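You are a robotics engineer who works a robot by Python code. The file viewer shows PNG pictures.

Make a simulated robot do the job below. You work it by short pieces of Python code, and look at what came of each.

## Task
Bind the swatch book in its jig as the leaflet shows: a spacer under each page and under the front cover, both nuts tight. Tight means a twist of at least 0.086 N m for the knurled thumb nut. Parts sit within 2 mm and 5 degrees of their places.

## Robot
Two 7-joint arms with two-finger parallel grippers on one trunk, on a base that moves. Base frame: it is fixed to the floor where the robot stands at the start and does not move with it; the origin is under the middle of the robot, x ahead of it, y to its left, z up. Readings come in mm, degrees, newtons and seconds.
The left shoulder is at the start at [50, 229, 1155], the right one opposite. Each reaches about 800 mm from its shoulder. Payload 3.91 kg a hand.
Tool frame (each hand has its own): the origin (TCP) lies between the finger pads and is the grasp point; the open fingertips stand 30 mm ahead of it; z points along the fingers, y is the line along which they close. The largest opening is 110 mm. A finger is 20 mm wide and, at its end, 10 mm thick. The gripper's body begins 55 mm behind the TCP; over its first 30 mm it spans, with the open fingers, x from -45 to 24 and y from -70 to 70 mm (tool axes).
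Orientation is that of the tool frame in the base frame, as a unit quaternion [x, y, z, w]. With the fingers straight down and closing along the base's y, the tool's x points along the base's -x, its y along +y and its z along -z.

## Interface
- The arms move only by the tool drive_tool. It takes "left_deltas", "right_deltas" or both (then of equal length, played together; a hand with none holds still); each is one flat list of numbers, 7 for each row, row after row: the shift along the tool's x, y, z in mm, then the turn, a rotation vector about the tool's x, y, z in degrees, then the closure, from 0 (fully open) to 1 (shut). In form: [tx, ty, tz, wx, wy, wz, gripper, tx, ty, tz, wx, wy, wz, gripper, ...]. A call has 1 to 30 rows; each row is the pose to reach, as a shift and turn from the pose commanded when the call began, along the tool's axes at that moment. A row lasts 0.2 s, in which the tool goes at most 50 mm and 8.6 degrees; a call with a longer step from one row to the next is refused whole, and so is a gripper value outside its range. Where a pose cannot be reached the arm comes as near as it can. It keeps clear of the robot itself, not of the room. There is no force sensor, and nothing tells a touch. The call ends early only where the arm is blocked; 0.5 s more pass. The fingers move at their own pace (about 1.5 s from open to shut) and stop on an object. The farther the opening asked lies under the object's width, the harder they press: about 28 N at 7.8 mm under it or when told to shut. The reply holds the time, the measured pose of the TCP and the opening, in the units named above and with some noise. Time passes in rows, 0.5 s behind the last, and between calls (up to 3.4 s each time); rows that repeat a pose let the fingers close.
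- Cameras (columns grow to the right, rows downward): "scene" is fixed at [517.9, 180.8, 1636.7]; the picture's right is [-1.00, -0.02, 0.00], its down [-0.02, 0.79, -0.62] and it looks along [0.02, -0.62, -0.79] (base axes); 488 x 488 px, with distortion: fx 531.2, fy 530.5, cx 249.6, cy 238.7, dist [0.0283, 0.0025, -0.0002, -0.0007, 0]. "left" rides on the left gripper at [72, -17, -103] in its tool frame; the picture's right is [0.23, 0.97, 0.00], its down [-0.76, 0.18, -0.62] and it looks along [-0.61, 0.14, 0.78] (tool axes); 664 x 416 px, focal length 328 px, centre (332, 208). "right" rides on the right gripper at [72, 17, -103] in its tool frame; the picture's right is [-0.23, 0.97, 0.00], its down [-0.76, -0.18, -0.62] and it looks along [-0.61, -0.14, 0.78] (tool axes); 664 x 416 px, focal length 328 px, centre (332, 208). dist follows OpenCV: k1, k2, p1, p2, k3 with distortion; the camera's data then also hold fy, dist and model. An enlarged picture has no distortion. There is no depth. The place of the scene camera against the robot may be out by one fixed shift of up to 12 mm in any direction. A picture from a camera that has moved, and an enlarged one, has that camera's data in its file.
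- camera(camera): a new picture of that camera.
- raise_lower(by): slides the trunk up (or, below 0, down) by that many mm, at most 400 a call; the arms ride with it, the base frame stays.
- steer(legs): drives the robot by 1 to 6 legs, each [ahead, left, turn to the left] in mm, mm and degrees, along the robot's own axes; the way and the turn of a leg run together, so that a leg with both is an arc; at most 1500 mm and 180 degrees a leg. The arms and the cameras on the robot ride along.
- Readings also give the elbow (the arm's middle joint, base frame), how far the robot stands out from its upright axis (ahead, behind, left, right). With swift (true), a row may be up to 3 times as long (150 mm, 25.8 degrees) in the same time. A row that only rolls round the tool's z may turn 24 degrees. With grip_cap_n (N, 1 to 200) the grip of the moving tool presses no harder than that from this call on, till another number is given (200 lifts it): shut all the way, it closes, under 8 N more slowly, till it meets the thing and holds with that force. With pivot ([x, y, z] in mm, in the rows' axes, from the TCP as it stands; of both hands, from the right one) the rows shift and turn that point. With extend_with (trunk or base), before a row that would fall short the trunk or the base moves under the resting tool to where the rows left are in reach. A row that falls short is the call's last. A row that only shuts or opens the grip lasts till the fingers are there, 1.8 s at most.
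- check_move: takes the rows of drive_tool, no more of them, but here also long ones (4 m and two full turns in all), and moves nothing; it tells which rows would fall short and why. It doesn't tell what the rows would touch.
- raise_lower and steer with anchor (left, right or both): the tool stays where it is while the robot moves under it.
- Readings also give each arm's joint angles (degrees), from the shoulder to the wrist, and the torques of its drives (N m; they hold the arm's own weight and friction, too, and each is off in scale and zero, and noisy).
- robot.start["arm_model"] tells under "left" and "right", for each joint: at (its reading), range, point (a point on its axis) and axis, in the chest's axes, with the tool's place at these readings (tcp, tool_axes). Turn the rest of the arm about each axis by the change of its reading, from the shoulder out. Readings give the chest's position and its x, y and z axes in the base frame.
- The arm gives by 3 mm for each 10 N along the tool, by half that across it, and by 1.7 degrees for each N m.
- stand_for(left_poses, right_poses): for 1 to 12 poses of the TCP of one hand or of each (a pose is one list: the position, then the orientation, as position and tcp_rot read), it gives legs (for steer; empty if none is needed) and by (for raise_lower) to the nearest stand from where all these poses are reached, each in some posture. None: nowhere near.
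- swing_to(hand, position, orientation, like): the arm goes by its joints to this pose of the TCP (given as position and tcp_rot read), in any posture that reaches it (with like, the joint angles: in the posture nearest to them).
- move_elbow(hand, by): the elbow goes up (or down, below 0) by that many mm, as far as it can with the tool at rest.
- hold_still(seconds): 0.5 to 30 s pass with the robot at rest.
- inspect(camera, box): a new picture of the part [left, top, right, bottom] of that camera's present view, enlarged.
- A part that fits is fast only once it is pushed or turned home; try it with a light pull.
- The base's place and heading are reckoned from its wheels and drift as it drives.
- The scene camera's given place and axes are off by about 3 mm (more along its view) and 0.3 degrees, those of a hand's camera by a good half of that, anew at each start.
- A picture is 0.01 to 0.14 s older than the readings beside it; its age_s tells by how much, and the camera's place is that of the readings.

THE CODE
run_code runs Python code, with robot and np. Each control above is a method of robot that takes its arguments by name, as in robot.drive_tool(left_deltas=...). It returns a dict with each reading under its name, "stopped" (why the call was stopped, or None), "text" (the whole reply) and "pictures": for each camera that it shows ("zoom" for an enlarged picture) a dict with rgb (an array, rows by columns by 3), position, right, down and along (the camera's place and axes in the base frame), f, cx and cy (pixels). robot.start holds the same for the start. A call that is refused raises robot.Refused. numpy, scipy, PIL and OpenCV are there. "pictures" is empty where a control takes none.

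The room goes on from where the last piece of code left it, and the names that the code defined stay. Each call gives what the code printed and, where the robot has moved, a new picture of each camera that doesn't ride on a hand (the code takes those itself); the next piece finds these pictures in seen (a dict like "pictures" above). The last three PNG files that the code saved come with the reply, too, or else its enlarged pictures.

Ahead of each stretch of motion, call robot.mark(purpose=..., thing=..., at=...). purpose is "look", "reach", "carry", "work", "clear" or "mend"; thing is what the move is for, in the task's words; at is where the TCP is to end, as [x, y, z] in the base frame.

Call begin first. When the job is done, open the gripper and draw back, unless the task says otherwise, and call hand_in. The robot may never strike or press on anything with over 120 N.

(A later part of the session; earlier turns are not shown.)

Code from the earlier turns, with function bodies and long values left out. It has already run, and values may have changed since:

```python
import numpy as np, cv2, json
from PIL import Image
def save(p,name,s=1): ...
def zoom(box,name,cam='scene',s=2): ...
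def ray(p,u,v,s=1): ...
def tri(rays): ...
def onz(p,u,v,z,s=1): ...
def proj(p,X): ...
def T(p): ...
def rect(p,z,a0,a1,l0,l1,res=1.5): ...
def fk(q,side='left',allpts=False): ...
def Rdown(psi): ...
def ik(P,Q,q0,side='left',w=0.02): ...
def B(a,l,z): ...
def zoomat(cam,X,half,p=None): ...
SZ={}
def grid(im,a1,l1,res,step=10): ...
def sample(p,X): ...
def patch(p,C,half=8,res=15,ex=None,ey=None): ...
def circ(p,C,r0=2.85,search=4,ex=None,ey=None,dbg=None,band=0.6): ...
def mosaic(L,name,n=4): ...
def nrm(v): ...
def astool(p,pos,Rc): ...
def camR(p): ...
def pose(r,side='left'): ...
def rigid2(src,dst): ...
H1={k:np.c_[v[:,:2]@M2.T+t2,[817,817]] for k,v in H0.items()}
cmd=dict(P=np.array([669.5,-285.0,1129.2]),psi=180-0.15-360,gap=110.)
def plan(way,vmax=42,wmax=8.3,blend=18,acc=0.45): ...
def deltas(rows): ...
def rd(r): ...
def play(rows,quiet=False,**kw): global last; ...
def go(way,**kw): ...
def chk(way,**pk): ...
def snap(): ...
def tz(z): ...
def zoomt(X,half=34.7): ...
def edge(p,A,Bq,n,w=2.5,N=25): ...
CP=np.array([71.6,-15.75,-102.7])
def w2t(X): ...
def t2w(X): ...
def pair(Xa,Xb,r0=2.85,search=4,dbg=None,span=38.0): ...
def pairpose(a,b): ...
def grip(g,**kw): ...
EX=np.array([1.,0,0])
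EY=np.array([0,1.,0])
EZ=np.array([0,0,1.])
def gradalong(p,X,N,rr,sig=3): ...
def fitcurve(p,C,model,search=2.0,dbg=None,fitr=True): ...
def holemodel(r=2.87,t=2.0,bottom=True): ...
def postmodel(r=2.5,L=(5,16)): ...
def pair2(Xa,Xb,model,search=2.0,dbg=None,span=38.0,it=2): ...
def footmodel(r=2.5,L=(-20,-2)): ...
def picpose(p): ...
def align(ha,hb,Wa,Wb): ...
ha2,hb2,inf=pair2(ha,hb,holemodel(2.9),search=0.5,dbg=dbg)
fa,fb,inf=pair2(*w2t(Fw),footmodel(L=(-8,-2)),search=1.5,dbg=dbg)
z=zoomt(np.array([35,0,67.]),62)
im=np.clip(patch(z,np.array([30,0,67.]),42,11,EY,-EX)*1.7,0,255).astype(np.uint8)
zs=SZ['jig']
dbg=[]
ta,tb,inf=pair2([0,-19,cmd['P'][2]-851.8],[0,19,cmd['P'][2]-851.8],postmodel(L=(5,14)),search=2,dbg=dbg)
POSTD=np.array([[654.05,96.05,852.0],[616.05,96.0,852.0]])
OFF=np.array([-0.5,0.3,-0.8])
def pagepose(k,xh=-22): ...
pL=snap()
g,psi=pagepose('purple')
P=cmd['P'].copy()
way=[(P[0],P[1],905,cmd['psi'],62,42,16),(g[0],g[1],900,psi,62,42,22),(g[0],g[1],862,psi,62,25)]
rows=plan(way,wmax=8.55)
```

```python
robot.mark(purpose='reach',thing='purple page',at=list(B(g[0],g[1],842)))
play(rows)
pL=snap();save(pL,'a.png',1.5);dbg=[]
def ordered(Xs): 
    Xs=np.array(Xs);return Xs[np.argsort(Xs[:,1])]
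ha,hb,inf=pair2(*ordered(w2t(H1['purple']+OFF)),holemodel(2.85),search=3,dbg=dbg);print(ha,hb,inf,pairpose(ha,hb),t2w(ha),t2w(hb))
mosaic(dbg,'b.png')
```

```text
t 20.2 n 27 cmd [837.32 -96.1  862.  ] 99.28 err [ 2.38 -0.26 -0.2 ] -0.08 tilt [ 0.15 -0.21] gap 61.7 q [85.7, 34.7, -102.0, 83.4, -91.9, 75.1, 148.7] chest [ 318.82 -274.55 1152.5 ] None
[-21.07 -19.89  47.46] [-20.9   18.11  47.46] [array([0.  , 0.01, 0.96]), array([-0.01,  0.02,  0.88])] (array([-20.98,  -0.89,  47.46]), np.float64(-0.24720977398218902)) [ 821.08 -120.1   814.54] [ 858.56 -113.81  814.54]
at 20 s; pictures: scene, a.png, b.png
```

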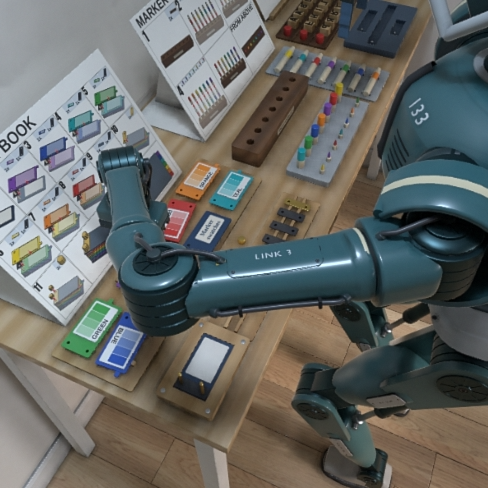

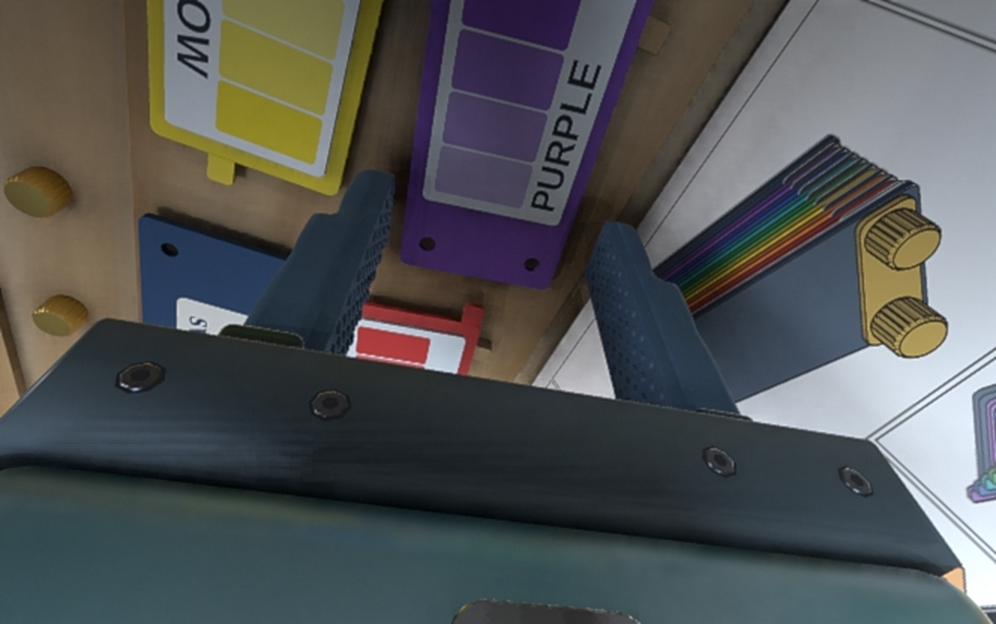

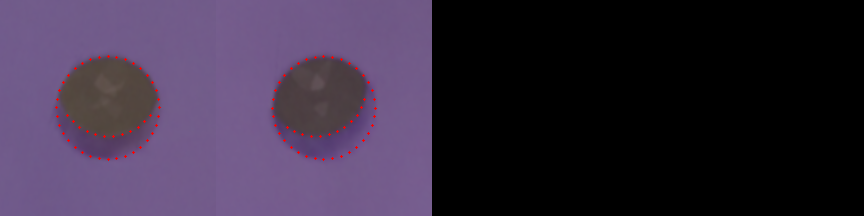

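```python
def pick(ha,hb,want,zt=26.2,close=52,width=56,keepx=True):
    m,dr=pairpose(ha,hb);psi=cmd['psi']-dr;G=t2w(m)-Rdown(psi)@np.array([want[0],want[1],zt])
    g0=cmd['gap']
    rows=plan([(G[0],G[1],G[2]+9,psi,g0,14,5),(*G,psi,g0,9)],acc=0.22)
    rows=np.vstack([rows,rows[-1],np.r_[rows[-1][:4],close]])
    r=play(rows)
    assert width-3.3<r['left_finger_gap']<width+1.5,r['left_finger_gap']
pick(ha,hb,(-21,0))
pL=snap();dbg=[]
ha,hb,inf=pair2([-21,-19,26.3],[-21,19,26.3],holemodel(2.85),search=1.5,dbg=dbg);print(ha,hb,inf,pairpose(ha,hb))
save(pL,'a.png',1.5)
def carry_way(ha,hb,clear=1.5,psi_near=-90,zc=905):
    p0=cmd['psi'];cmd['psi']=psi_near
    W=POSTD if (Rdown(psi_near)@(hb-ha))[0]<0 else POSTD[::-1]
    t=align(ha,hb,*W);cmd['psi']=p0;P=cmd['P'];gp=cmd['gap']
    return [(P[0],P[1],P[2]+32,p0,gp,25,14),(t[0],t[1],zc,t[2],gp,42,10),(t[0],t[1],t[3]+4.5+clear,t[2],gp,8)]
way=carry_way(ha,hb);rows=plan(way,wmax=8.55);print(len(rows));print(rows)
```

```text
t 21.6 n 5 cmd [836.35 -96.24 840.74] 99.52 err [ 1.95 -0.39  0.66] 0.15 tilt [ 0.2  -0.11] gap 55.3 q [83.6, 34.0, -102.6, 82.2, -93.3, 73.1, 149.1] chest [ 318.73 -274.59 1152.5 ] None
[-20.05 -19.15  26.55] [-20.38  18.85  26.55] [array([-0.  ,  0.01,  0.97]), array([-0.  ,  0.02,  0.87])] (array([-20.22,  -0.15,  26.55]), np.float64(0.4950297712498107))
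26
[[836.35 -96.24 852.13  99.52  52.  ]
 [832.4  -92.87 872.33  95.82  52.  ]
 [823.52 -85.28 874.79  87.48  52.  ]
 [814.44 -77.52 876.25  78.95  52.  ]
 [805.36 -69.75 877.71  70.43  52.  ]
 [796.28 -61.99 879.16  61.91  52.  ]
 [787.2  -54.23 880.62  53.38  52.  ]
 [778.13 -46.47 882.07  44.86  52.  ]
 [769.05 -38.71 883.53  36.33  52.  ]
 [759.97 -30.94 884.98  27.81  52.  ]
 [750.89 -23.18 886.44  19.28  52.  ]
 [741.81 -15.42 887.89  10.76  52.  ]
 [732.73  -7.66 889.35   2.23  52.  ]
 [723.65   0.11 890.8   -6.29  52.  ]
 [714.57   7.87 892.26 -14.81  52.  ]
 [705.49  15.63 893.72 -23.34  52.  ]
 [696.42  23.39 895.17 -31.86  52.  ]
 [687.34  31.15 896.63 -40.39  52.  ]
 [678.26  38.92 898.08 -48.91  52.  ]
 [669.18  46.68 899.54 -57.44  52.  ]
 [660.1   54.44 900.99 -65.96  52.  ]
 [651.02  62.2  902.45 -74.49  52.  ]
 [642.09  69.83 903.88 -82.87  52.  ]
 [636.09  74.97 901.59 -88.51  52.  ]
 [635.11  75.81 891.57 -89.43  52.  ]
 [635.11  75.81 884.55 -89.43  52.  ]]
at 22 s; pictures: scene, a.png
```

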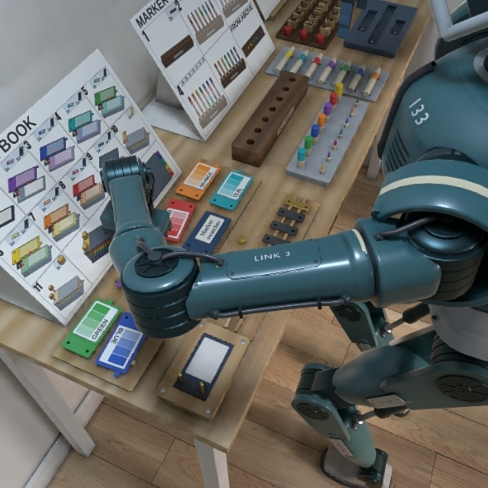

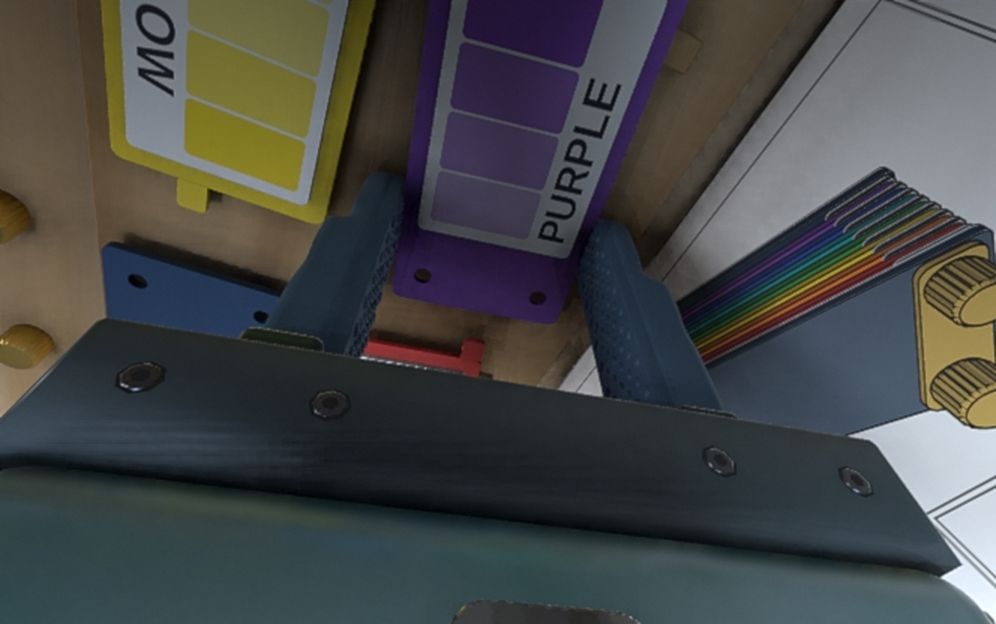

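```python
def tipmodel(H,r=2.5,rh=2.85,t=2.0):
    def m(C):
        v=nrm(C-CP);d=nrm(EZ-v*(v@EZ));s=np.cross(v,d)
        a=np.linspace(-np.pi/2,np.pi/2,91);N=-np.cos(a)[:,None]*d+np.sin(a)[:,None]*s;X=C+r*N
        ok=np.ones(len(X),bool)
        for dz in(0,t):
            Xp=CP+(X-CP)*((H[2]+dz-CP[2])/(X[:,2]-CP[2]))[:,None];ok&=np.linalg.norm((Xp-H)[:,:2],axis=1)<rh-0.35
        if ok.sum()<8: ok=np.abs(a)<0.3
        return X[ok],N[ok]
    m.view=True;return m
def tips(ha,hb,dbg=None,search=1.25,ztip=None):
    zt=cmd['P'][2]-POSTD[0,2] if ztip is None else ztip;out=[]
    for H in(ha,hb):
        z=zoomt(H);C=np.array([H[0],H[1],zt]);best=None
        for dx in np.arange(-search,search+.01,0.25):
            for dy in np.arange(-search,search+.01,0.25):
                X,N=tipmodel(H)(C+[dx,dy,0])
                V1=np.sqrt(sample(z,X+0.15*N)+4);V0=np.sqrt(sample(z,X-0.15*N)+4)
                sc=np.linalg.norm((V1-V0).mean(0))*np.sqrt(len(X))
                if best is None or sc>best[0]: best=(sc,C+[dx,dy,0])
        o=fitcurve(z,best[1],tipmodel(H),search=0,dbg=dbg,fitr=False);out.append(o)
    a,b=out[0][0],out[1][0]
    return a,b,[np.round(o[2:],2) for o in out]+[round(np.linalg.norm(a-b),2)]
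def pitch(x0=0,x1=45,zt=26.5):
    """label width at two places -> depth of the label there"""
    o=[]
    for x in(x0+8,x1):
        w=[]
        for y in(-21,25):
            z=zoomt(np.array([x,y,zt-1.5]));s,e=edge(z,[x-4,y,zt-1.5],[x+4,y,zt-1.5],[0,1,0],w=2.2);w.append(y+s.mean())
        o.append(w)
    return np.round(o,2)
robot.mark(purpose='carry',thing='purple page',at=list(B(way[-1][0],way[-1][1],848)))
play(rows)
pL=snap();save(pL,'a.png',1.5);dbg=[]
ha,hb,inf=pair2(ha,hb,holemodel(2.85),search=1,dbg=dbg);print(ha,hb,inf,pairpose(ha,hb))
ta,tb,inf=tips(ha,hb,dbg);print(ta,tb,inf,pairpose(ta,tb))
mosaic(dbg,'b.png')
Image.fromarray(np.clip(patch(tz(pL),np.array([10,0,26.5]),55,8,EY,-EX)*1.5,0,255).astype(np.uint8)).save('c.png')
```

```text
t 27.2 n 26 cmd [635.11  75.81 884.55] -89.43 err [ 2.22 -1.48  0.25] 0.16 tilt [0.16 0.03] gap 55.4 q [88.2, 86.0, -105.5, 127.8, -101.0, 76.3, -46.0] chest [ 317.48 -275.23 1154.3 ] None
[-20.04 -19.01  25.7 ] [-20.12  18.99  25.7 ] [array([0.15, 0.08, 0.6 ]), array([0.13, 0.07, 0.64])] (array([-20.08,  -0.01,  25.7 ]), np.float64(0.12123960038663735))
[-19.61 -19.01  32.55] [-18.78  20.35  32.55] [array([0.01, 1.  ]), array([0.03, 1.  ]), np.float64(39.37)] (array([-19.2 ,   0.67,  32.55]), np.float64(-1.2125560811903537))
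at 27 s; pictures: scene, a.png, b.png, c.png
```

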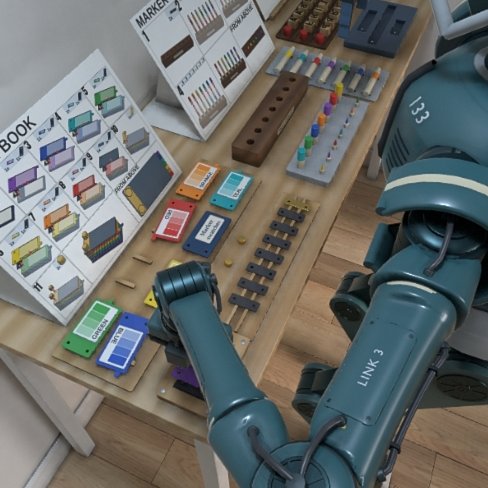

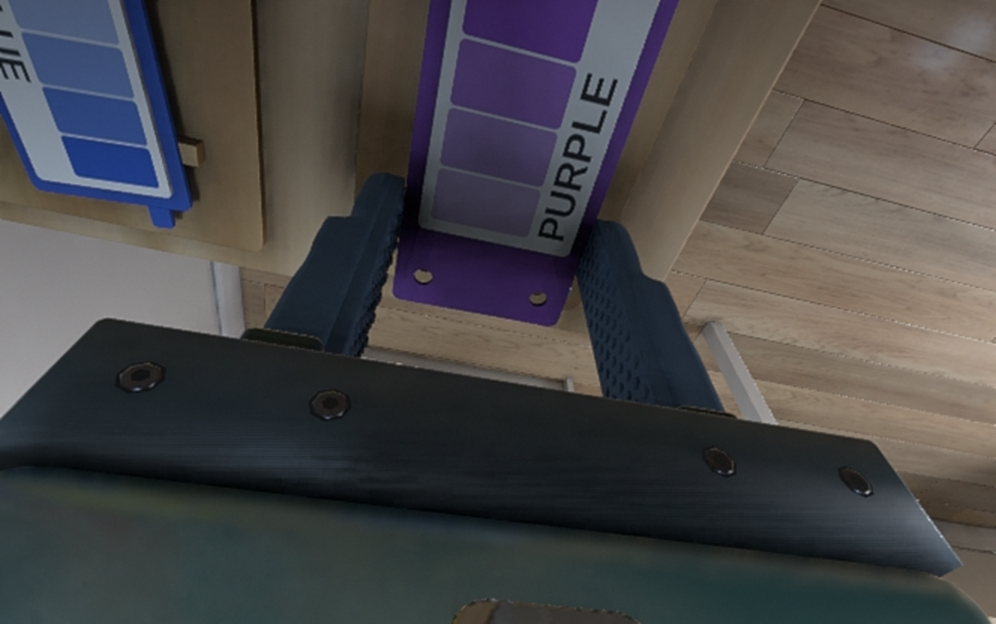

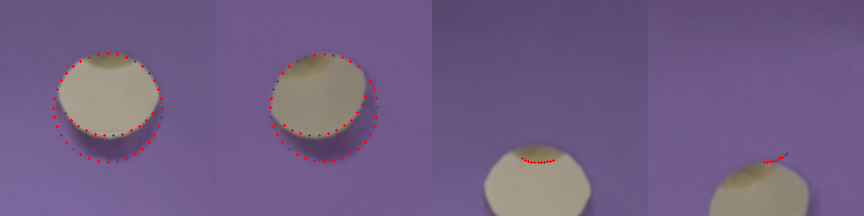

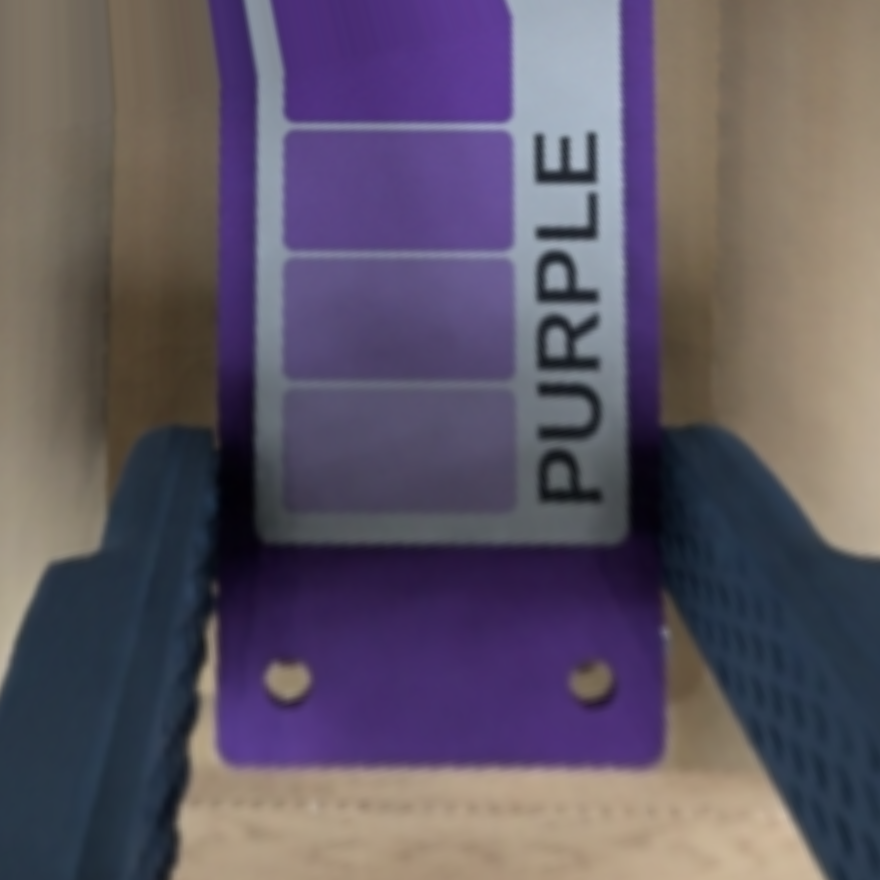

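```python
def holemodel(r=2.85,t=2.0,tilt=(0,0),bottom=True):
    """tilt: dz/dx, dz/dy of the part in the tool frame"""
    e1=nrm([1,0,tilt[0]]);e2=nrm([0,1,tilt[1]]);n=nrm(np.cross(e1,e2))
    ang=np.linspace(0,2*np.pi,72,endpoint=False);U=np.cos(ang)[:,None]*e1+np.sin(ang)[:,None]*e2
    def m(C):
        X=C+r*U;N=U
        if bottom:
            Xb=C+r*U+t*n;Xp=CP+(Xb-CP)*(((C-CP)@n)/((Xb-CP)@n))[:,None];vis=np.linalg.norm(Xp-C,axis=1)<r-0.45
            X=np.vstack([X,Xb[vis]]);N=np.vstack([N,U[vis]])
        return X,N
    m.view=False;return m
for t_ in(1.6,1.8,2.0):
  for tl in(0.04,):
    a,b,inf=pair2(ha,hb,holemodel(2.85,t_,(tl,0)),search=0.5);print(t_,tl,a,b,inf)
def tips(ha,hb,dbg=None,t=2.0,rh=2.85,ztip=None,rng=1.6):
    zt=cmd['P'][2]-POSTD[0,2] if ztip is None else ztip;out=[];inf=[]
    for H in(ha,hb):
        z=zoomt(H);g=np.arange(-3,3,0.08);X=H+g[:,None,None]*EX+g[None,:,None]*EY;X=X.reshape(-1,3)
        Xb=CP+(X-CP)*((H[2]+t-CP[2])/(H[2]-CP[2]))
        ok=(np.linalg.norm((X-H)[:,:2],axis=1)<rh-0.3)&(np.linalg.norm((Xb-H)[:,:2],axis=1)<rh-0.3);X=X[ok]
        V=np.log(sample(z,X)+8);D=(X-CP)/np.linalg.norm(X-CP,axis=1)[:,None];V=V-V.mean(0)
        def sc(dx,dy):
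            C=np.array([H[0]+dx,H[1]+dy,zt]);w=C-CP
            b_=D[:,2];s=np.maximum(0,(b_*(D@w)-w[2])/(1-b_**2));Q=w+s[:,None]*EZ
            d=np.linalg.norm(np.cross(Q,D),axis=1);m=1/(1+np.exp((d-2.5)/0.06));m=m-m.mean()
            return ((m@V)**2).sum()/(m@m+3)/(V**2).sum()
        g=np.arange(-rng,rng+.01,0.2);S=np.array([[sc(x,y) for y in g] for x in g]);i,j=np.unravel_index(S.argmax(),S.shape)
        g2=np.arange(-.2,.21,0.04);S=np.array([[sc(g[i]+x,g[j]+y) for y in g2] for x in g2]);i2,j2=np.unravel_index(S.argmax(),S.shape)
        C=np.array([H[0]+g[i]+g2[i2],H[1]+g[j]+g2[j2],zt]);out.append(C);inf.append(round(S.max(),2))
        if dbg is not None:
            P=np.clip(patch(z,H,6,18,EY,-EX),0,255);P=(255*(P/255)**0.5).astype(np.uint8).copy()
            Xs,_=postmodel(L=None)(C);Xp=CP+(Xs-CP)*((H[2]-CP[2])/(Xs[:,2]-CP[2]))[:,None]-H
            for q in Xp[::2]: cv2.circle(P,(int(108+18*q[1]),int(108-18*q[0])),1,(255,0,0),-1)
            dbg.append(P)
    return out[0],out[1],inf+[round(np.linalg.norm(out[0]-out[1]),2)]
dbg=[]
ha,hb,inf=pair2(ha,hb,holemodel(2.85,1.8,(0.04,0)),search=0.5,dbg=dbg);print(ha,hb,inf,pairpose(ha,hb))
ta,tb,inf=tips(ha,hb,dbg);print(ta,tb,inf,pairpose(ta,tb))
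mosaic(dbg,'b.png')
```

```text
1.6 0.04 [-20.09 -19.01  26.02] [-20.21  18.99  26.02] [array([0.01, 0.02, 0.84]), array([-0.02,  0.04,  0.73])]
1.8 0.04 [-20.06 -19.01  25.86] [-20.17  18.99  25.86] [array([0.05, 0.02, 0.83]), array([0.04, 0.04, 0.8 ])]
2.0 0.04 [-20.04 -19.02  25.74] [-20.15  18.98  25.74] [array([0.09, 0.04, 0.76]), array([0.08, 0.04, 0.79])]
[-20.05 -19.01  25.86] [-20.17  18.99  25.86] [array([0.05, 0.02, 0.83]), array([0.04, 0.04, 0.82])] (array([-20.11,  -0.01,  25.86]), np.float64(0.17296062963137812))
[-19.57 -19.05  32.55] [-20.13  19.07  32.55] [np.float64(0.9), np.float64(0.82), np.float64(38.12)] (array([-19.85,   0.01,  32.55]), np.float64(0.8336972242879586))
at 27 s; pictures: b.png
```

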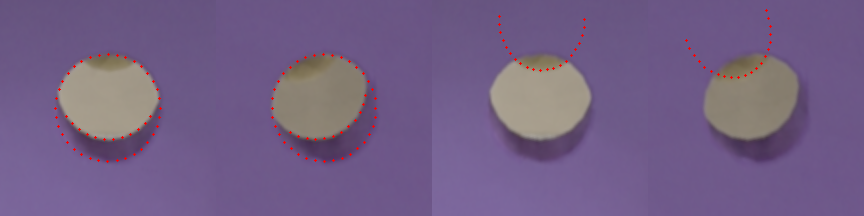

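```python
t=align(ha,hb,t2w(ta),t2w(tb));print(t)
z0=cmd['P'][2]
go([(t[0],t[1],z0-1.8,t[2],52,3),(t[0],t[1],z0-4.5,t[2],52,3)],blend=1)
pL=snap();dbg=[]
ha,hb,inf=pair2(ha,hb,holemodel(2.85,1.8,(0.04,0),bottom=False),search=0.5,dbg=dbg);print(ha,hb,inf,pairpose(ha,hb))
ta,tb,inf=tips(ha,hb,dbg,t=0);print(ta,tb,inf,pairpose(ta,tb))
mosaic(dbg,'b.png')
def sidew(xs=(-24,20,50),zt=26.0):
    o=[]
    for x in xs:
        w=[]
        for y in(-28,28):
            z=zoomt(np.array([x,y,zt]));s,e=edge(z,[x-3,y,zt],[x+3,y,zt],[0,1,0],w=2.0);w.append(y+s.mean())
        o.append([x,*w,CP[2]+(zt-CP[2])*56/(w[1]-w[0])])
    return np.round(o,2)
print(sidew())
```

```text
(np.float64(634.8561119406265), np.float64(75.54790484535228), np.float64(-90.09031768334401), np.float64(877.8557424780978))
t 28.1 n 2 cmd [634.86  75.55 880.05] -90.09 err [3.06 0.45 1.65] 0.09 tilt [ 0.25 -0.03] gap 55.4 q [87.7, 85.9, -105.8, 127.6, -101.5, 75.7, -46.7] chest [ 317.39 -275.27 1154.3 ] None
[-20.07 -19.    25.85] [-20.18  18.99  25.85] [array([0.01, 0.02, 0.88]), array([0.01, 0.02, 0.89])] (array([-20.12,  -0.01,  25.85]), np.float64(0.16896320742539367))
[-20.51 -19.04  28.05] [-20.58  18.95  28.05] [np.float64(0.35), np.float64(0.48), np.float64(38.0)] (array([-20.54,  -0.05,  28.05]), np.float64(0.1086519578740512))
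[[-24.   -29.01  28.11  23.48]
 [ 20.   -27.73  27.32  28.22]
 [ 50.   -27.5   26.75  30.16]]
at 28 s; pictures: scene, b.png
```

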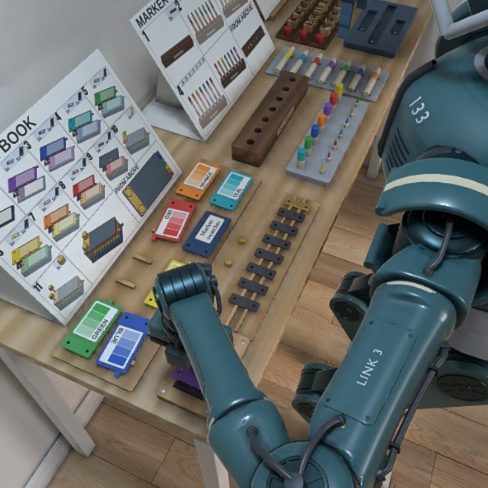

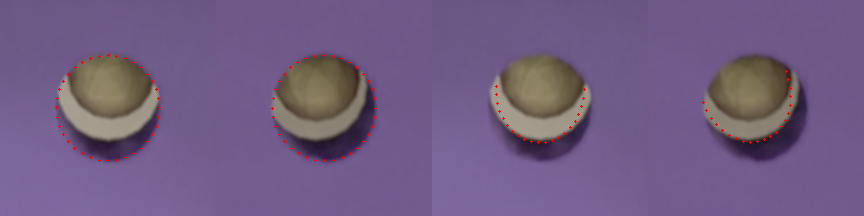

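```python
def tips2(ha,hb,dbg=None,t=1.8):
    a,b,inf=tips(ha,hb,None,t=t)
    Z=[zoomt(ha),zoomt(hb)];o=[fitcurve(z,C,tipmodel(H,t=t),search=0,dbg=dbg,fitr=False) for z,C,H in zip(Z,(a,b),(ha,hb))]
    a2,b2=o[0][0],o[1][0];k=38/np.linalg.norm(a2-b2)
    print(' region',a,b,inf,'\n edge',a2,b2,[np.round(x[2:],2) for x in o],'\n scaled',CP+(a2-CP)*k,CP+(b2-CP)*k)
    return a2,b2,k
dbg=[];ta,tb,k=tips2(ha,hb,dbg);mosaic(dbg,'b.png')
# jig's side edges and table marks as a check of the height
for y in(-50,50):
    z=zoomt(np.array([45,y,cmd['P'][2]-815.3]));print(edge(z,[35,y,cmd['P'][2]-815.3],[55,y,cmd['P'][2]-815.3],[0,1,0],w=2.5))
print(picpose(pL))
```

```text
region [-19.31 -18.84  28.05] [-19.54  18.99  28.05] [np.float64(0.53), np.float64(0.31), np.float64(37.84)] 
 edge [-19.21 -18.89  28.05] [-19.47  18.94  28.05] [array([0.04, 1.  ]), array([0.04, 1.  ])] 
 scaled [-19.63 -18.9   28.66] [-19.9   19.1   28.66]
(array([0.79, 0.26]), 0.08529802607812131)
(array([0.16, 0.29]), 0.008314480718513123)
(array([3.42, 0.26, 0.  ]), np.float64(-0.0), array([ 0.04, -0.11]))
at 28 s; pictures: b.png
```

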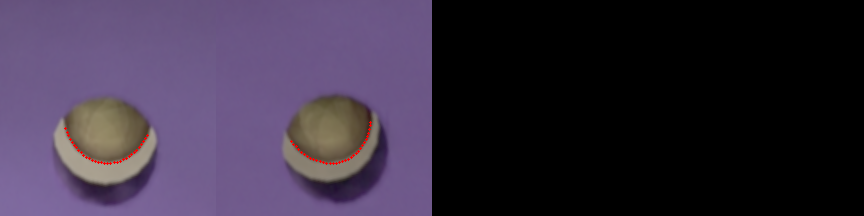

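```python
P=cmd['P'].copy();W=t2w([0.4,0.08,0]);ps=cmd['psi']-0.2
go([(W[0],W[1],P[2]-2,ps,52,3,1),(W[0],W[1],P[2]-7,ps,52,5,2),(W[0],W[1],847.5,ps,52,11)],acc=0.15)
pL=snap();save(zoomt(np.array([-5,0,20.]),80),'a.png',1.5);dbg=[]
def posts(x,dbg=None,search=2):
    zt=cmd['P'][2]-852.0
    ta,tb,inf=pair2([x,-19,zt],[x,19,zt],postmodel(L=(4,8)),search=search,dbg=dbg);print(' posts',ta,tb,inf,t2w(ta),t2w(tb));return ta,tb
posts(-20,dbg)
robot.mark(purpose='clear',thing='purple page',at=list(B(cmd['P'][0],cmd['P'][1],895)))
grip(63)
pL=snap();save(zoomt(np.array([-5,0,20.]),80),'b.png',1.5);posts(-20,dbg);print(sidew(zt=cmd['P'][2]-818))
mosaic(dbg,'c.png')
```

```text
t 29.4 n 5 cmd [634.78  75.15 847.5 ] -90.29 err [ 2.58 -0.91  1.8 ] 0.29 tilt [ 0.29 -0.19] gap 55.5 q [83.5, 83.9, -108.0, 125.5, -105.4, 70.5, -45.5] chest [ 317.26 -275.22 1154.3 ] None
 posts [-20.24 -19.12  -2.89] [-20.38  18.88  -2.89] [array([-0.02,  0.05,  0.79]), array([-0.03,  0.07,  0.67])] [654.    95.29 850.39] [616.    95.63 850.39]
t 30.0 n 1 cmd [634.78  75.15 847.5 ] -90.29 err [ 2.49 -1.71 -0.4 ] 0.29 tilt [-0.16  0.38] gap 63.5 q [83.4, 83.4, -108.1, 125.3, -105.6, 70.8, -45.1] chest [ 317.39 -275.27 1154.2 ] None
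 posts [-20.57 -19.02  -4.37] [-20.52  18.98  -4.37] [array([-0.01,  0.04,  0.75]), array([-0.03,  0.06,  0.74])] [653.9   95.62 851.87] [615.9   95.76 851.87]
[[-24.   -28.06  28.09  29.15]
 [ 20.   -28.32  28.29  28.08]
 [ 50.   -27.91  28.36  28.87]]
at 30 s; pictures: scene, a.png, b.png, c.png
```

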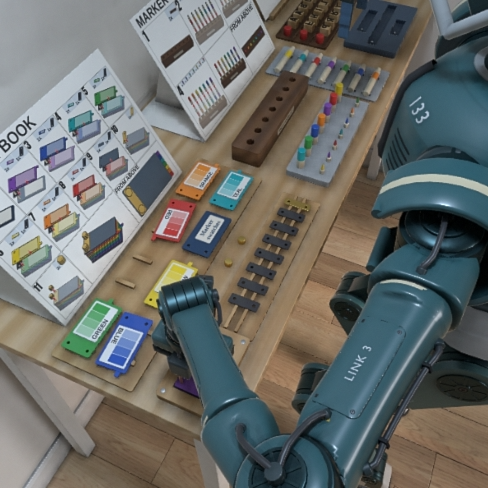

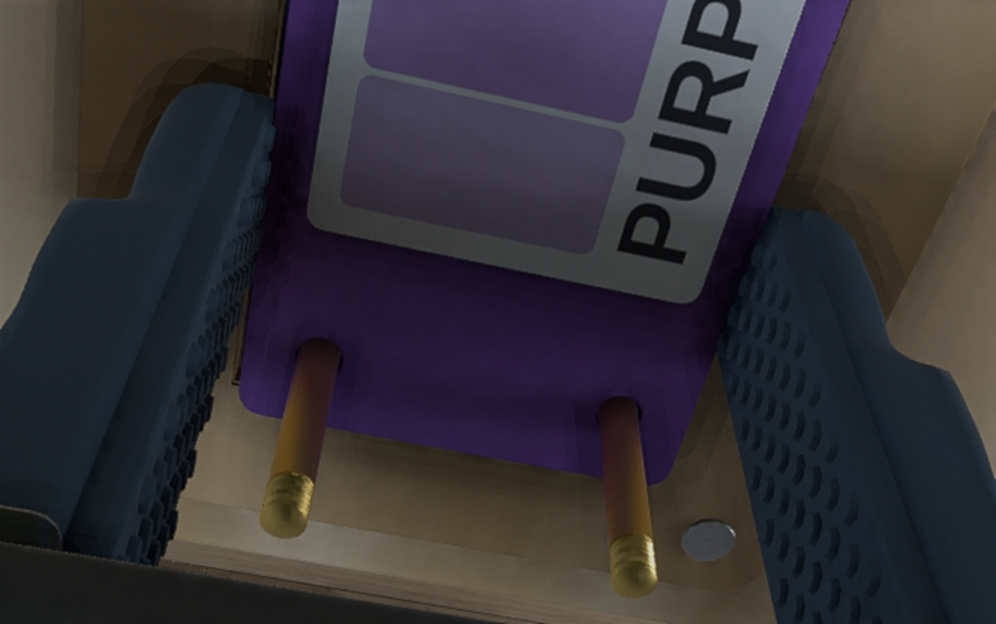

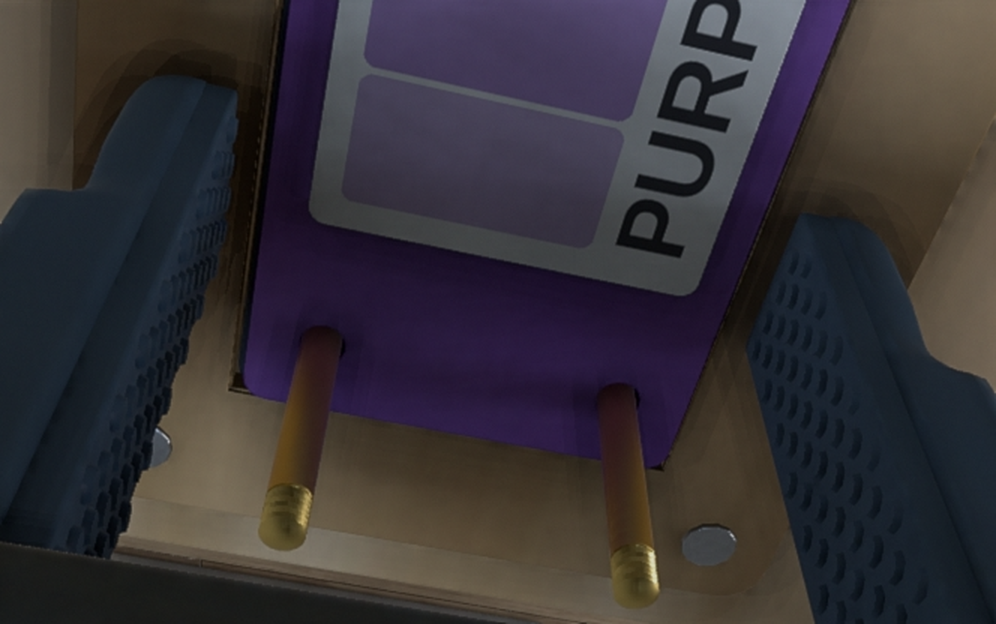

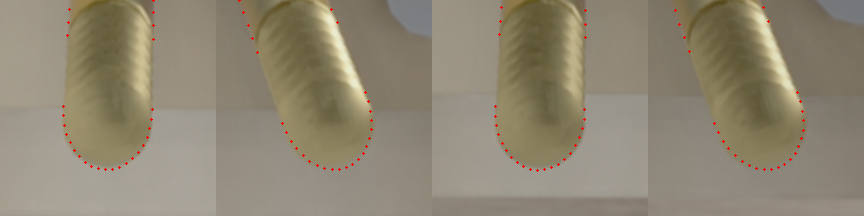

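```python
SOFF=np.array([-0.5,1.0,-2.0])
def fetch_spacer(k,name='spacer',r=2.9,t=2.0,width=56,close=52):
    global pL
    c=(H1[k]+SOFF).mean(0);P=cmd['P'].copy();zr=max(P[2]+22,878)
    robot.mark(purpose='reach',thing=name,at=list(B(c[0],c[1],841)))
    go([(P[0],P[1],zr,cmd['psi'],cmd['gap'],30,12),(c[0],c[1],878,-90.3,width+8,42,16),(c[0],c[1],857,-90.3,width+8,14)])
    pL=snap();dbg=[]
    ha,hb,inf=pair2(*ordered(w2t(H1[k]+SOFF)),holemodel(r,t),search=3,dbg=dbg);m,dr=pairpose(ha,hb);print(' seen',m,round(dr,2),inf,t2w(m))
    assert abs(m[2]-42)<2.0 and abs(dr)<2.5 and np.abs(m[:2]).max()<4.5 and min(i[2] for i in inf)>0.45
    pick(ha,hb,(0,0),zt=26.0,close=close,width=width)
    pL=snap();ha,hb,inf=pair2([0,-19,26.4],[0,19,26.4],holemodel(r,t),search=1.5,dbg=dbg);m,dr=pairpose(ha,hb);print(' held',m,round(dr,2),inf)
    assert abs(m[2]-26.3)<1.3 and abs(dr)<2
    return ha,hb,dbg
def over_posts(ha,hb,name,r=2.9,t=2.0,psi_near=-90,dbg=None,tilt=(0,0),clear=1.5):
    global pL
    p0=cmd['psi'];cmd['psi']=psi_near
    W=POSTD if (Rdown(psi_near)@(hb-ha))[0]<0 else POSTD[::-1]
    q=align(ha,hb,*W);cmd['psi']=p0;P=cmd['P'].copy();gp=cmd['gap']
    dist=np.hypot(q[0]-P[0],q[1]-P[1]);z1=P[2]+(50 if dist<260 else 36)
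    way=[(P[0],P[1],z1,p0,gp,26,18),(q[0],q[1],906,q[2],gp,42,10),(q[0],q[1],q[3]+2.5+t+clear,q[2],gp,8)]
    robot.mark(purpose='carry',thing=name,at=list(B(q[0],q[1],seat+30)))
    go(way,wmax=8.55)
    return look_posts(ha,hb,r,t,dbg,tilt)
def look_posts(ha,hb,r=2.9,t=2.0,dbg=None,tilt=(0,0),search=1.0):
    global pL
    pL=snap()
    ha,hb,inf=pair2(ha,hb,holemodel(r,t,tilt),search=search,dbg=dbg);m,dr=pairpose(ha,hb);print(' holes',m,round(dr,2),inf)
    ta,tb,inf=tips(ha,hb,dbg,t=t,rh=r);print(' tips off',(ta-ha),(tb-hb),inf,'posts',t2w(ta),t2w(tb))
    return ha,hb,ta,tb
seat=818.3
POSTD=np.array([[654.0,95.85,852.0],[616.0,95.85,852.0]])
ha,hb,dbg=fetch_spacer('s2')
ha,hb,ta,tb=over_posts(ha,hb,'spacer',dbg=dbg)
mosaic(dbg,'a.png');save(zoomt(np.array([0,0,35.]),70),'b.png',1.5)
```

```text
t 32.0 n 8 cmd [625.07 -83.94 857.  ] -90.3 err [ 3.06 -2.29  0.4 ] -0.37 tilt [ 0.1  -0.06] gap 63.5 q [87.1, 55.1, -111.0, 133.1, -107.8, 74.3, -9.5] chest [ 318.94 -275.59 1150.2 ] None
 seen [-1.13 -0.28 42.81] -0.15 [array([-0.02,  0.01,  0.89]), array([-0.01,  0.02,  0.83])] [625.35 -82.8  814.19]
t 33.7 n 5 cmd [625.35 -82.8  840.19] -90.15 err [ 1.49 -0.16  0.31] 0.15 tilt [0. 0.] gap 55.9 q [84.8, 54.8, -112.0, 131.7, -110.5, 72.8, -9.2] chest [ 318.88 -275.72 1150.2 ] None
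 held [ 0.85  0.03 25.74] 0.45 [array([-0.01,  0.03,  0.66]), array([0.  , 0.02, 0.69])]
t 36.2 n 10 cmd [635.02  96.7  883.74] -89.55 err [ 3.61 -0.63 -0.14] -0.04 tilt [-0.19  0.13] gap 55.9 q [90.2, 88.3, -107.5, 125.7, -100.3, 76.3, -50.7] chest [ 318.62 -275.62 1155.3 ] None
 holes [ 0.81  0.03 25.78] 0.46 [array([0.01, 0.02, 0.63]), array([0.01, 0.03, 0.72])]
 tips off [0.96 0.08 5.96] [1.04 0.4  5.96] [np.float64(0.86), np.float64(0.86), np.float64(38.32)] posts [653.93  94.93 852.  ] [615.61  94.86 852.  ]
at 36 s; pictures: scene, a.png, b.png
```

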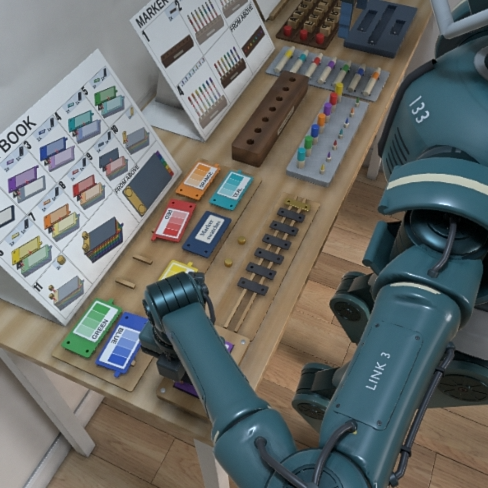

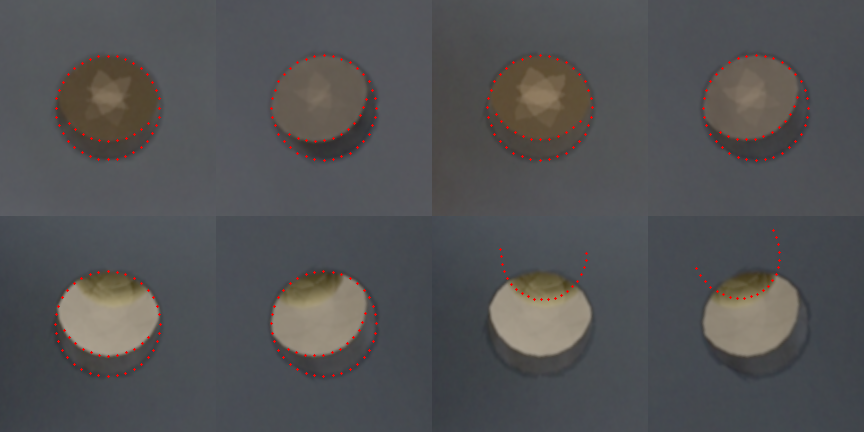

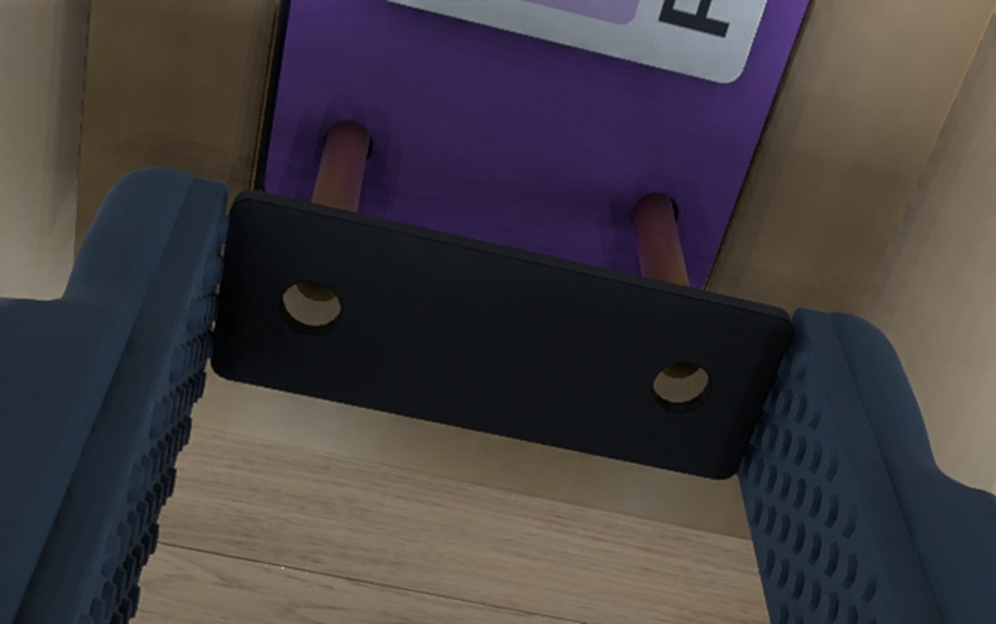

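```python
def tips(ha,hb,dbg=None,t=2.0,rh=2.85,ztip=None,rng=1.8):
    zt=cmd['P'][2]-POSTD[0,2] if ztip is None else ztip;out=[];inf=[]
    for H in(ha,hb):
        z=zoomt(H);g=np.arange(-3,3,0.07);X=H+g[:,None,None]*EX+g[None,:,None]*EY;X=X.reshape(-1,3)
        Xb=CP+(X-CP)*((H[2]+t-CP[2])/(H[2]-CP[2]))
        ok=(np.linalg.norm((X-H)[:,:2],axis=1)<rh-0.3)&(np.linalg.norm((Xb-H)[:,:2],axis=1)<rh-0.3);X=X[ok]
        V=np.log(sample(z,X)+8);D=(X-CP)/np.linalg.norm(X-CP,axis=1)[:,None]
        s_=X@nrm((H-CP)*[1,1,0]);bg=np.median(V[s_>np.quantile(s_,0.93)],0)
        dV=V-bg;F=np.clip((np.linalg.norm(dV,axis=1)+1.5*np.abs(dV[:,0]-dV[:,2])-0.06)/0.16,0,1)
        def sc(dx,dy):
            C=np.array([H[0]+dx,H[1]+dy,zt]);w=C-CP
            b_=D[:,2];s=np.maximum(0,(b_*(D@w)-w[2])/(1-b_**2));Q=w+s[:,None]*EZ
            d=np.linalg.norm(np.cross(Q,D),axis=1);m=1/(1+np.exp((d-2.53)/0.04))
            return -((m-F)**2).mean()
        g=np.arange(-rng,rng+.01,0.2);S=np.array([[sc(x,y) for y in g] for x in g]);i,j=np.unravel_index(S.argmax(),S.shape)
        g2=np.arange(-.2,.21,0.03);S=np.array([[sc(g[i]+x,g[j]+y) for y in g2] for x in g2]);i2,j2=np.unravel_index(S.argmax(),S.shape)
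        C=np.array([H[0]+g[i]+g2[i2],H[1]+g[j]+g2[j2],zt]);out.append(C);inf+=[round(float(-S.max()),3),round(float(F.mean()),2)]
        if dbg is not None:
            P=np.clip(patch(z,H,6,18,EY,-EX),0,255);P=(255*(P/255)**0.5).astype(np.uint8).copy()
            Xs,_=postmodel(L=None)(C);Xp=CP+(Xs-CP)*((H[2]-CP[2])/(Xs[:,2]-CP[2]))[:,None]-H
            for q in Xp[::2]: cv2.circle(P,(int(108+18*q[1]),int(108-18*q[0])),1,(255,0,0),-1)
            dbg.append(P)
    return out[0],out[1],inf+[round(float(np.linalg.norm(out[0]-out[1])),2)]
dbg=[];ha,hb,ta,tb=look_posts(ha,hb,dbg=dbg)
fa,fb,inf=pair2(*w2t(POSTD*[1,1,0]+[0,0,818.3]),footmodel(L=(-8,-2)),search=1.5,dbg=dbg);print(fa,fb,inf,t2w(fa),t2w(fb))
mosaic(dbg,'a.png')
```

```text
holes [ 0.81  0.04 25.77] 0.47 [array([0.  , 0.04, 0.66]), array([0.01, 0.02, 0.68])]
 tips off [-0.5   1.18  5.96] [0.35 0.24 5.96] [0.144, 0.55, 0.148, 0.5, 37.06] posts [652.81  96.38 852.  ] [615.76  95.55 852.  ]
[  1.75 -18.92  66.39] [ 1.31 19.08 66.39] [array([0.04, 0.02, 0.86]), array([0.02, 0.02, 0.83])] [653.96  95.1  817.35] [615.96  95.24 817.35]
at 36 s; pictures: a.png
```

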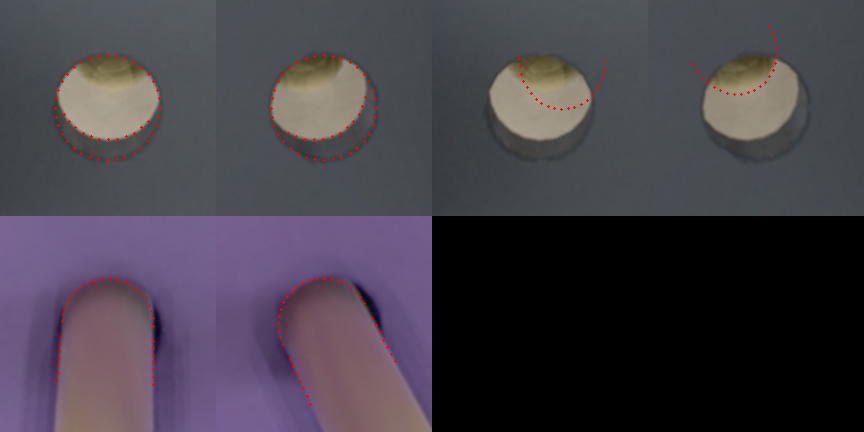

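```python
def tips(ha,hb,dbg=None,t=2.0,rh=2.85,ztip=None,rng=1.8):
    zt=cmd['P'][2]-POSTD[0,2] if ztip is None else ztip
    g=np.arange(-rng,rng+.001,0.06);SS=[];Z=[]
    a=np.linspace(-np.pi/2,np.pi/2,61)
    for H in(ha,hb):
        z=zoomt(H);Z.append(z);C=np.array([H[0],H[1],zt])
        v=nrm(C-CP);d=nrm(EZ-v*(v@EZ));s=np.cross(v,d);N=-np.cos(a)[:,None]*d+np.sin(a)[:,None]*s
        X=C+2.52*N+g[:,None,None,None]*EX+g[None,:,None,None]*EY
        ok=np.ones(X.shape[:3],bool)
        for dz in(0,t):
            Xp=CP+(X-CP)*((H[2]+dz-CP[2])/(X[...,2]-CP[2]))[...,None];ok&=np.linalg.norm((Xp-H)[...,:2],axis=-1)<rh-0.38
        f=lambda o:np.log(sample(z,X+o*N)+8)
        V0,V1,V2=f(-0.13),f(0.11),f(0.3)
        def mag(D): return np.abs(D.mean(-1))*0.7+np.linalg.norm(D-D.mean(-1,keepdims=True),axis=-1)*2
        E=np.sqrt(mag(V1-V0)+0.01)-0.8*np.sqrt(mag(V2-V1)+0.01)
        SS.append((E*ok).sum(-1)/(ok.sum(-1)+5))
    S=SS[0].max(0)+SS[1].max(0);j=S.argmax();out=[];inf=[]
    for H,z,Sx in zip((ha,hb),Z,SS):
        j0,j1=max(0,j-3),min(len(g),j+4);i,jj=np.unravel_index(Sx[:,j0:j1].argmax(),Sx[:,j0:j1].shape)
        C=np.array([H[0]+g[i],H[1]+g[j0+jj],zt]);out.append(C);inf.append(round(float(Sx[i,j0+jj]),2))
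        if dbg is not None:
            P=np.clip(patch(z,H,6,18,EY,-EX),0,255);P=(255*(P/255)**0.5).astype(np.uint8).copy()
            Xs,_=postmodel(L=None)(C);Xp=CP+(Xs-CP)*((H[2]-CP[2])/(Xs[:,2]-CP[2]))[:,None]-H
            for q in Xp[::3]: cv2.circle(P,(int(108+18*q[1]),int(108-18*q[0])),1,(255,0,0),-1)
            dbg.append(P)
    return out[0],out[1],inf+[round(float(np.linalg.norm(out[0]-out[1])),2)]
dbg=[];ha,hb,ta,tb=look_posts(ha,hb,dbg=dbg);mosaic(dbg,'a.png')
```

```text
holes [ 0.82  0.03 25.76] 0.47 [array([0.01, 0.03, 0.62]), array([0.01, 0.02, 0.67])]
 tips off [0.48 0.18 5.98] [0.48 0.18 5.98] [0.39, 0.41, 38.0] posts [653.82  95.39 852.  ] [615.82  95.41 852.  ]
at 36 s; pictures: a.png
```

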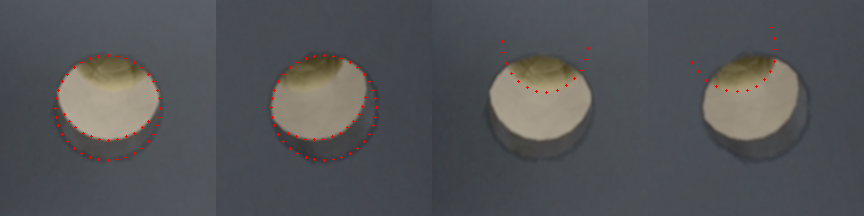

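```python
def lower(ha,hb,ta,tb,zend,stop=False,tilt=0):
    q=align(ha,hb,t2w(ta),t2w(tb));z0=cmd['P'][2];gp=cmd['gap']
    assert np.hypot(q[0]-cmd['P'][0],q[1]-cmd['P'][1])<3 and abs(q[2]-cmd['psi'])<2
    way=[(q[0],q[1],z0-1.6,q[2],gp,2.5,0.8)]
    if stop: way+=[(q[0],q[1],z0-4.5,q[2],gp,3)]
    elif zend<z0-9: way+=[(q[0],q[1],z0-7,q[2],gp,3.5,2),(q[0],q[1],zend,q[2],gp,10)]
    else: way+=[(q[0],q[1],zend,q[2],gp,3)]
    go(way,acc=0.15)
def release(name,gap,x=0,pic='a.png'):
    global pL
    robot.mark(purpose='clear',thing=name,at=list(B(cmd['P'][0],cmd['P'][1],885)))
    grip(gap,quiet=True);pL=snap();save(zoomt(np.array([x,0,22.]),80),pic,1.2)
lower(ha,hb,ta,tb,849.0)
pL=snap();ta,tb=posts(0.8)
assert abs(t2w(ta)[2]-852)<1.6
release('spacer',64)
h=H1['blue']+OFF;m=h.mean(0);d=nrm(h[0]-h[1]);n=np.array([-d[1],d[0],0]);cb=m+42*n+2*d;psib=np.degrees(np.arctan2(-d[1],-d[0]));print(cb,psib)
P=cmd['P'].copy()
way=[(P[0],P[1],902,cmd['psi'],70,42,14),(cb[0],cb[1],890,psib,110,42,14),(cb[0],cb[1],858,psib,110,14)]
rows=plan(way,wmax=8.55);print(rows)
print(robot.check_move(left_deltas=deltas(rows))['text'])
```

```text
t 37.8 n 6 cmd [634.85  96.22 849.  ] -89.55 err [ 2.56 -0.35  1.4 ] -0.04 tilt [-0.1   0.06] gap 55.9 q [85.8, 86.2, -110.0, 123.5, -104.2, 70.4, -49.5] chest [ 318.53 -275.65 1155.3 ] None
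 posts [  0.84 -18.98  -2.63] [ 0.58 19.02 -2.63] [array([-0.02,  0.05,  0.89]), array([0.01, 0.05, 0.82])] [653.83  95.53 851.63] [615.83  95.49 851.63]
[780.05  68.01 816.2 ] -175.6092632611427
[[ 634.85   96.22  859.45  -89.55   65.18]
 [ 634.85   96.22  887.01  -89.55   68.3 ]
 [ 646.68   93.92  901.02  -96.56   73.26]
 [ 660.4    91.26  899.89 -104.69   77.04]
 [ 674.13   88.59  898.75 -112.83   80.82]
 [ 687.85   85.92  897.62 -120.96   84.6 ]
 [ 701.57   83.26  896.49 -129.09   88.38]
 [ 715.29   80.59  895.35 -137.23   92.16]
 [ 729.02   77.92  894.22 -145.36   95.94]
 [ 742.74   75.26  893.08 -153.49   99.72]
 [ 756.46   72.59  891.95 -161.63  103.5 ]
 [ 770.04   69.95  890.74 -169.67  107.24]
 [ 779.42   68.13  881.76 -175.24  109.83]
 [ 780.05   68.01  867.51 -175.61  110.  ]
 [ 780.05   68.01  858.   -175.61  110.  ]]
every row is in reach
at 38 s; pictures: scene, a.png
```

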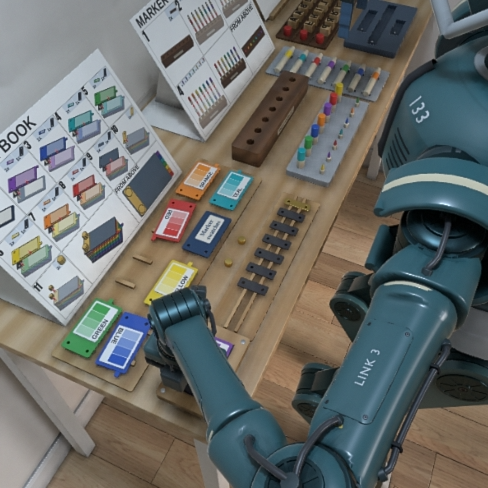

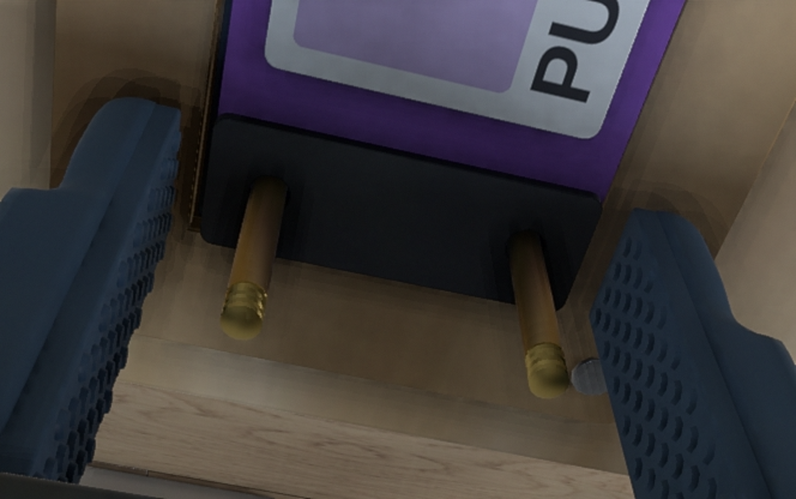

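```python
robot.mark(purpose='reach',thing='blue page',at=list(B(cb[0],cb[1],841)))
play(rows)
pL=snap();save(pL,'a.png',1.5);dbg=[]
Xs=w2t(H1['blue']+OFF);Xs=Xs[np.argsort(Xs[:,0])]
ha,hb,inf=pair2(*Xs,holemodel(2.85,1.9),search=3,dbg=dbg);print(ha,hb,inf,t2w(ha),t2w(hb))
zt=ha[2]
for y in(ha[1]-10,ha[1]+94):
    z=zoomt(np.array([2,y,zt]));print(y,edge(z,[-6,y,zt],[8,y,zt],[0,1,0],w=1.5))
Image.fromarray(np.clip(patch(zoomt(np.array([0,0,zt]),115),np.array([0,0,zt]),68,7,EY,-EX)*1.3,0,255).astype(np.uint8)).save('c.png')
mosaic(dbg,'b.png')
```

```text
t 41.9 n 15 cmd [780.05  68.01 858.  ] -175.61 err [ 2.45 -0.17  1.1 ] -0.15 tilt [-0.22 -0.05] gap 109.8 q [88.1, 60.8, -107.5, 94.8, -92.6, 71.1, -140.8] chest [ 319.67 -276.04 1159.  ] None
[-16.38 -41.45  42.99] [ 21.62 -41.38  42.99] [array([-0.04,  0.02,  0.89]), array([0.01, 0.01, 1.  ])] [799.56  27.93 815.01] [761.66  25.1  815.01]
-51.44800513350799 (array([0.01, 0.03]), 0.00518625647642137)
52.55199486649201 (array([-0.17, -0.18]), 0.007942768815838691)
at 42 s; pictures: scene, a.png, c.png, b.png
```

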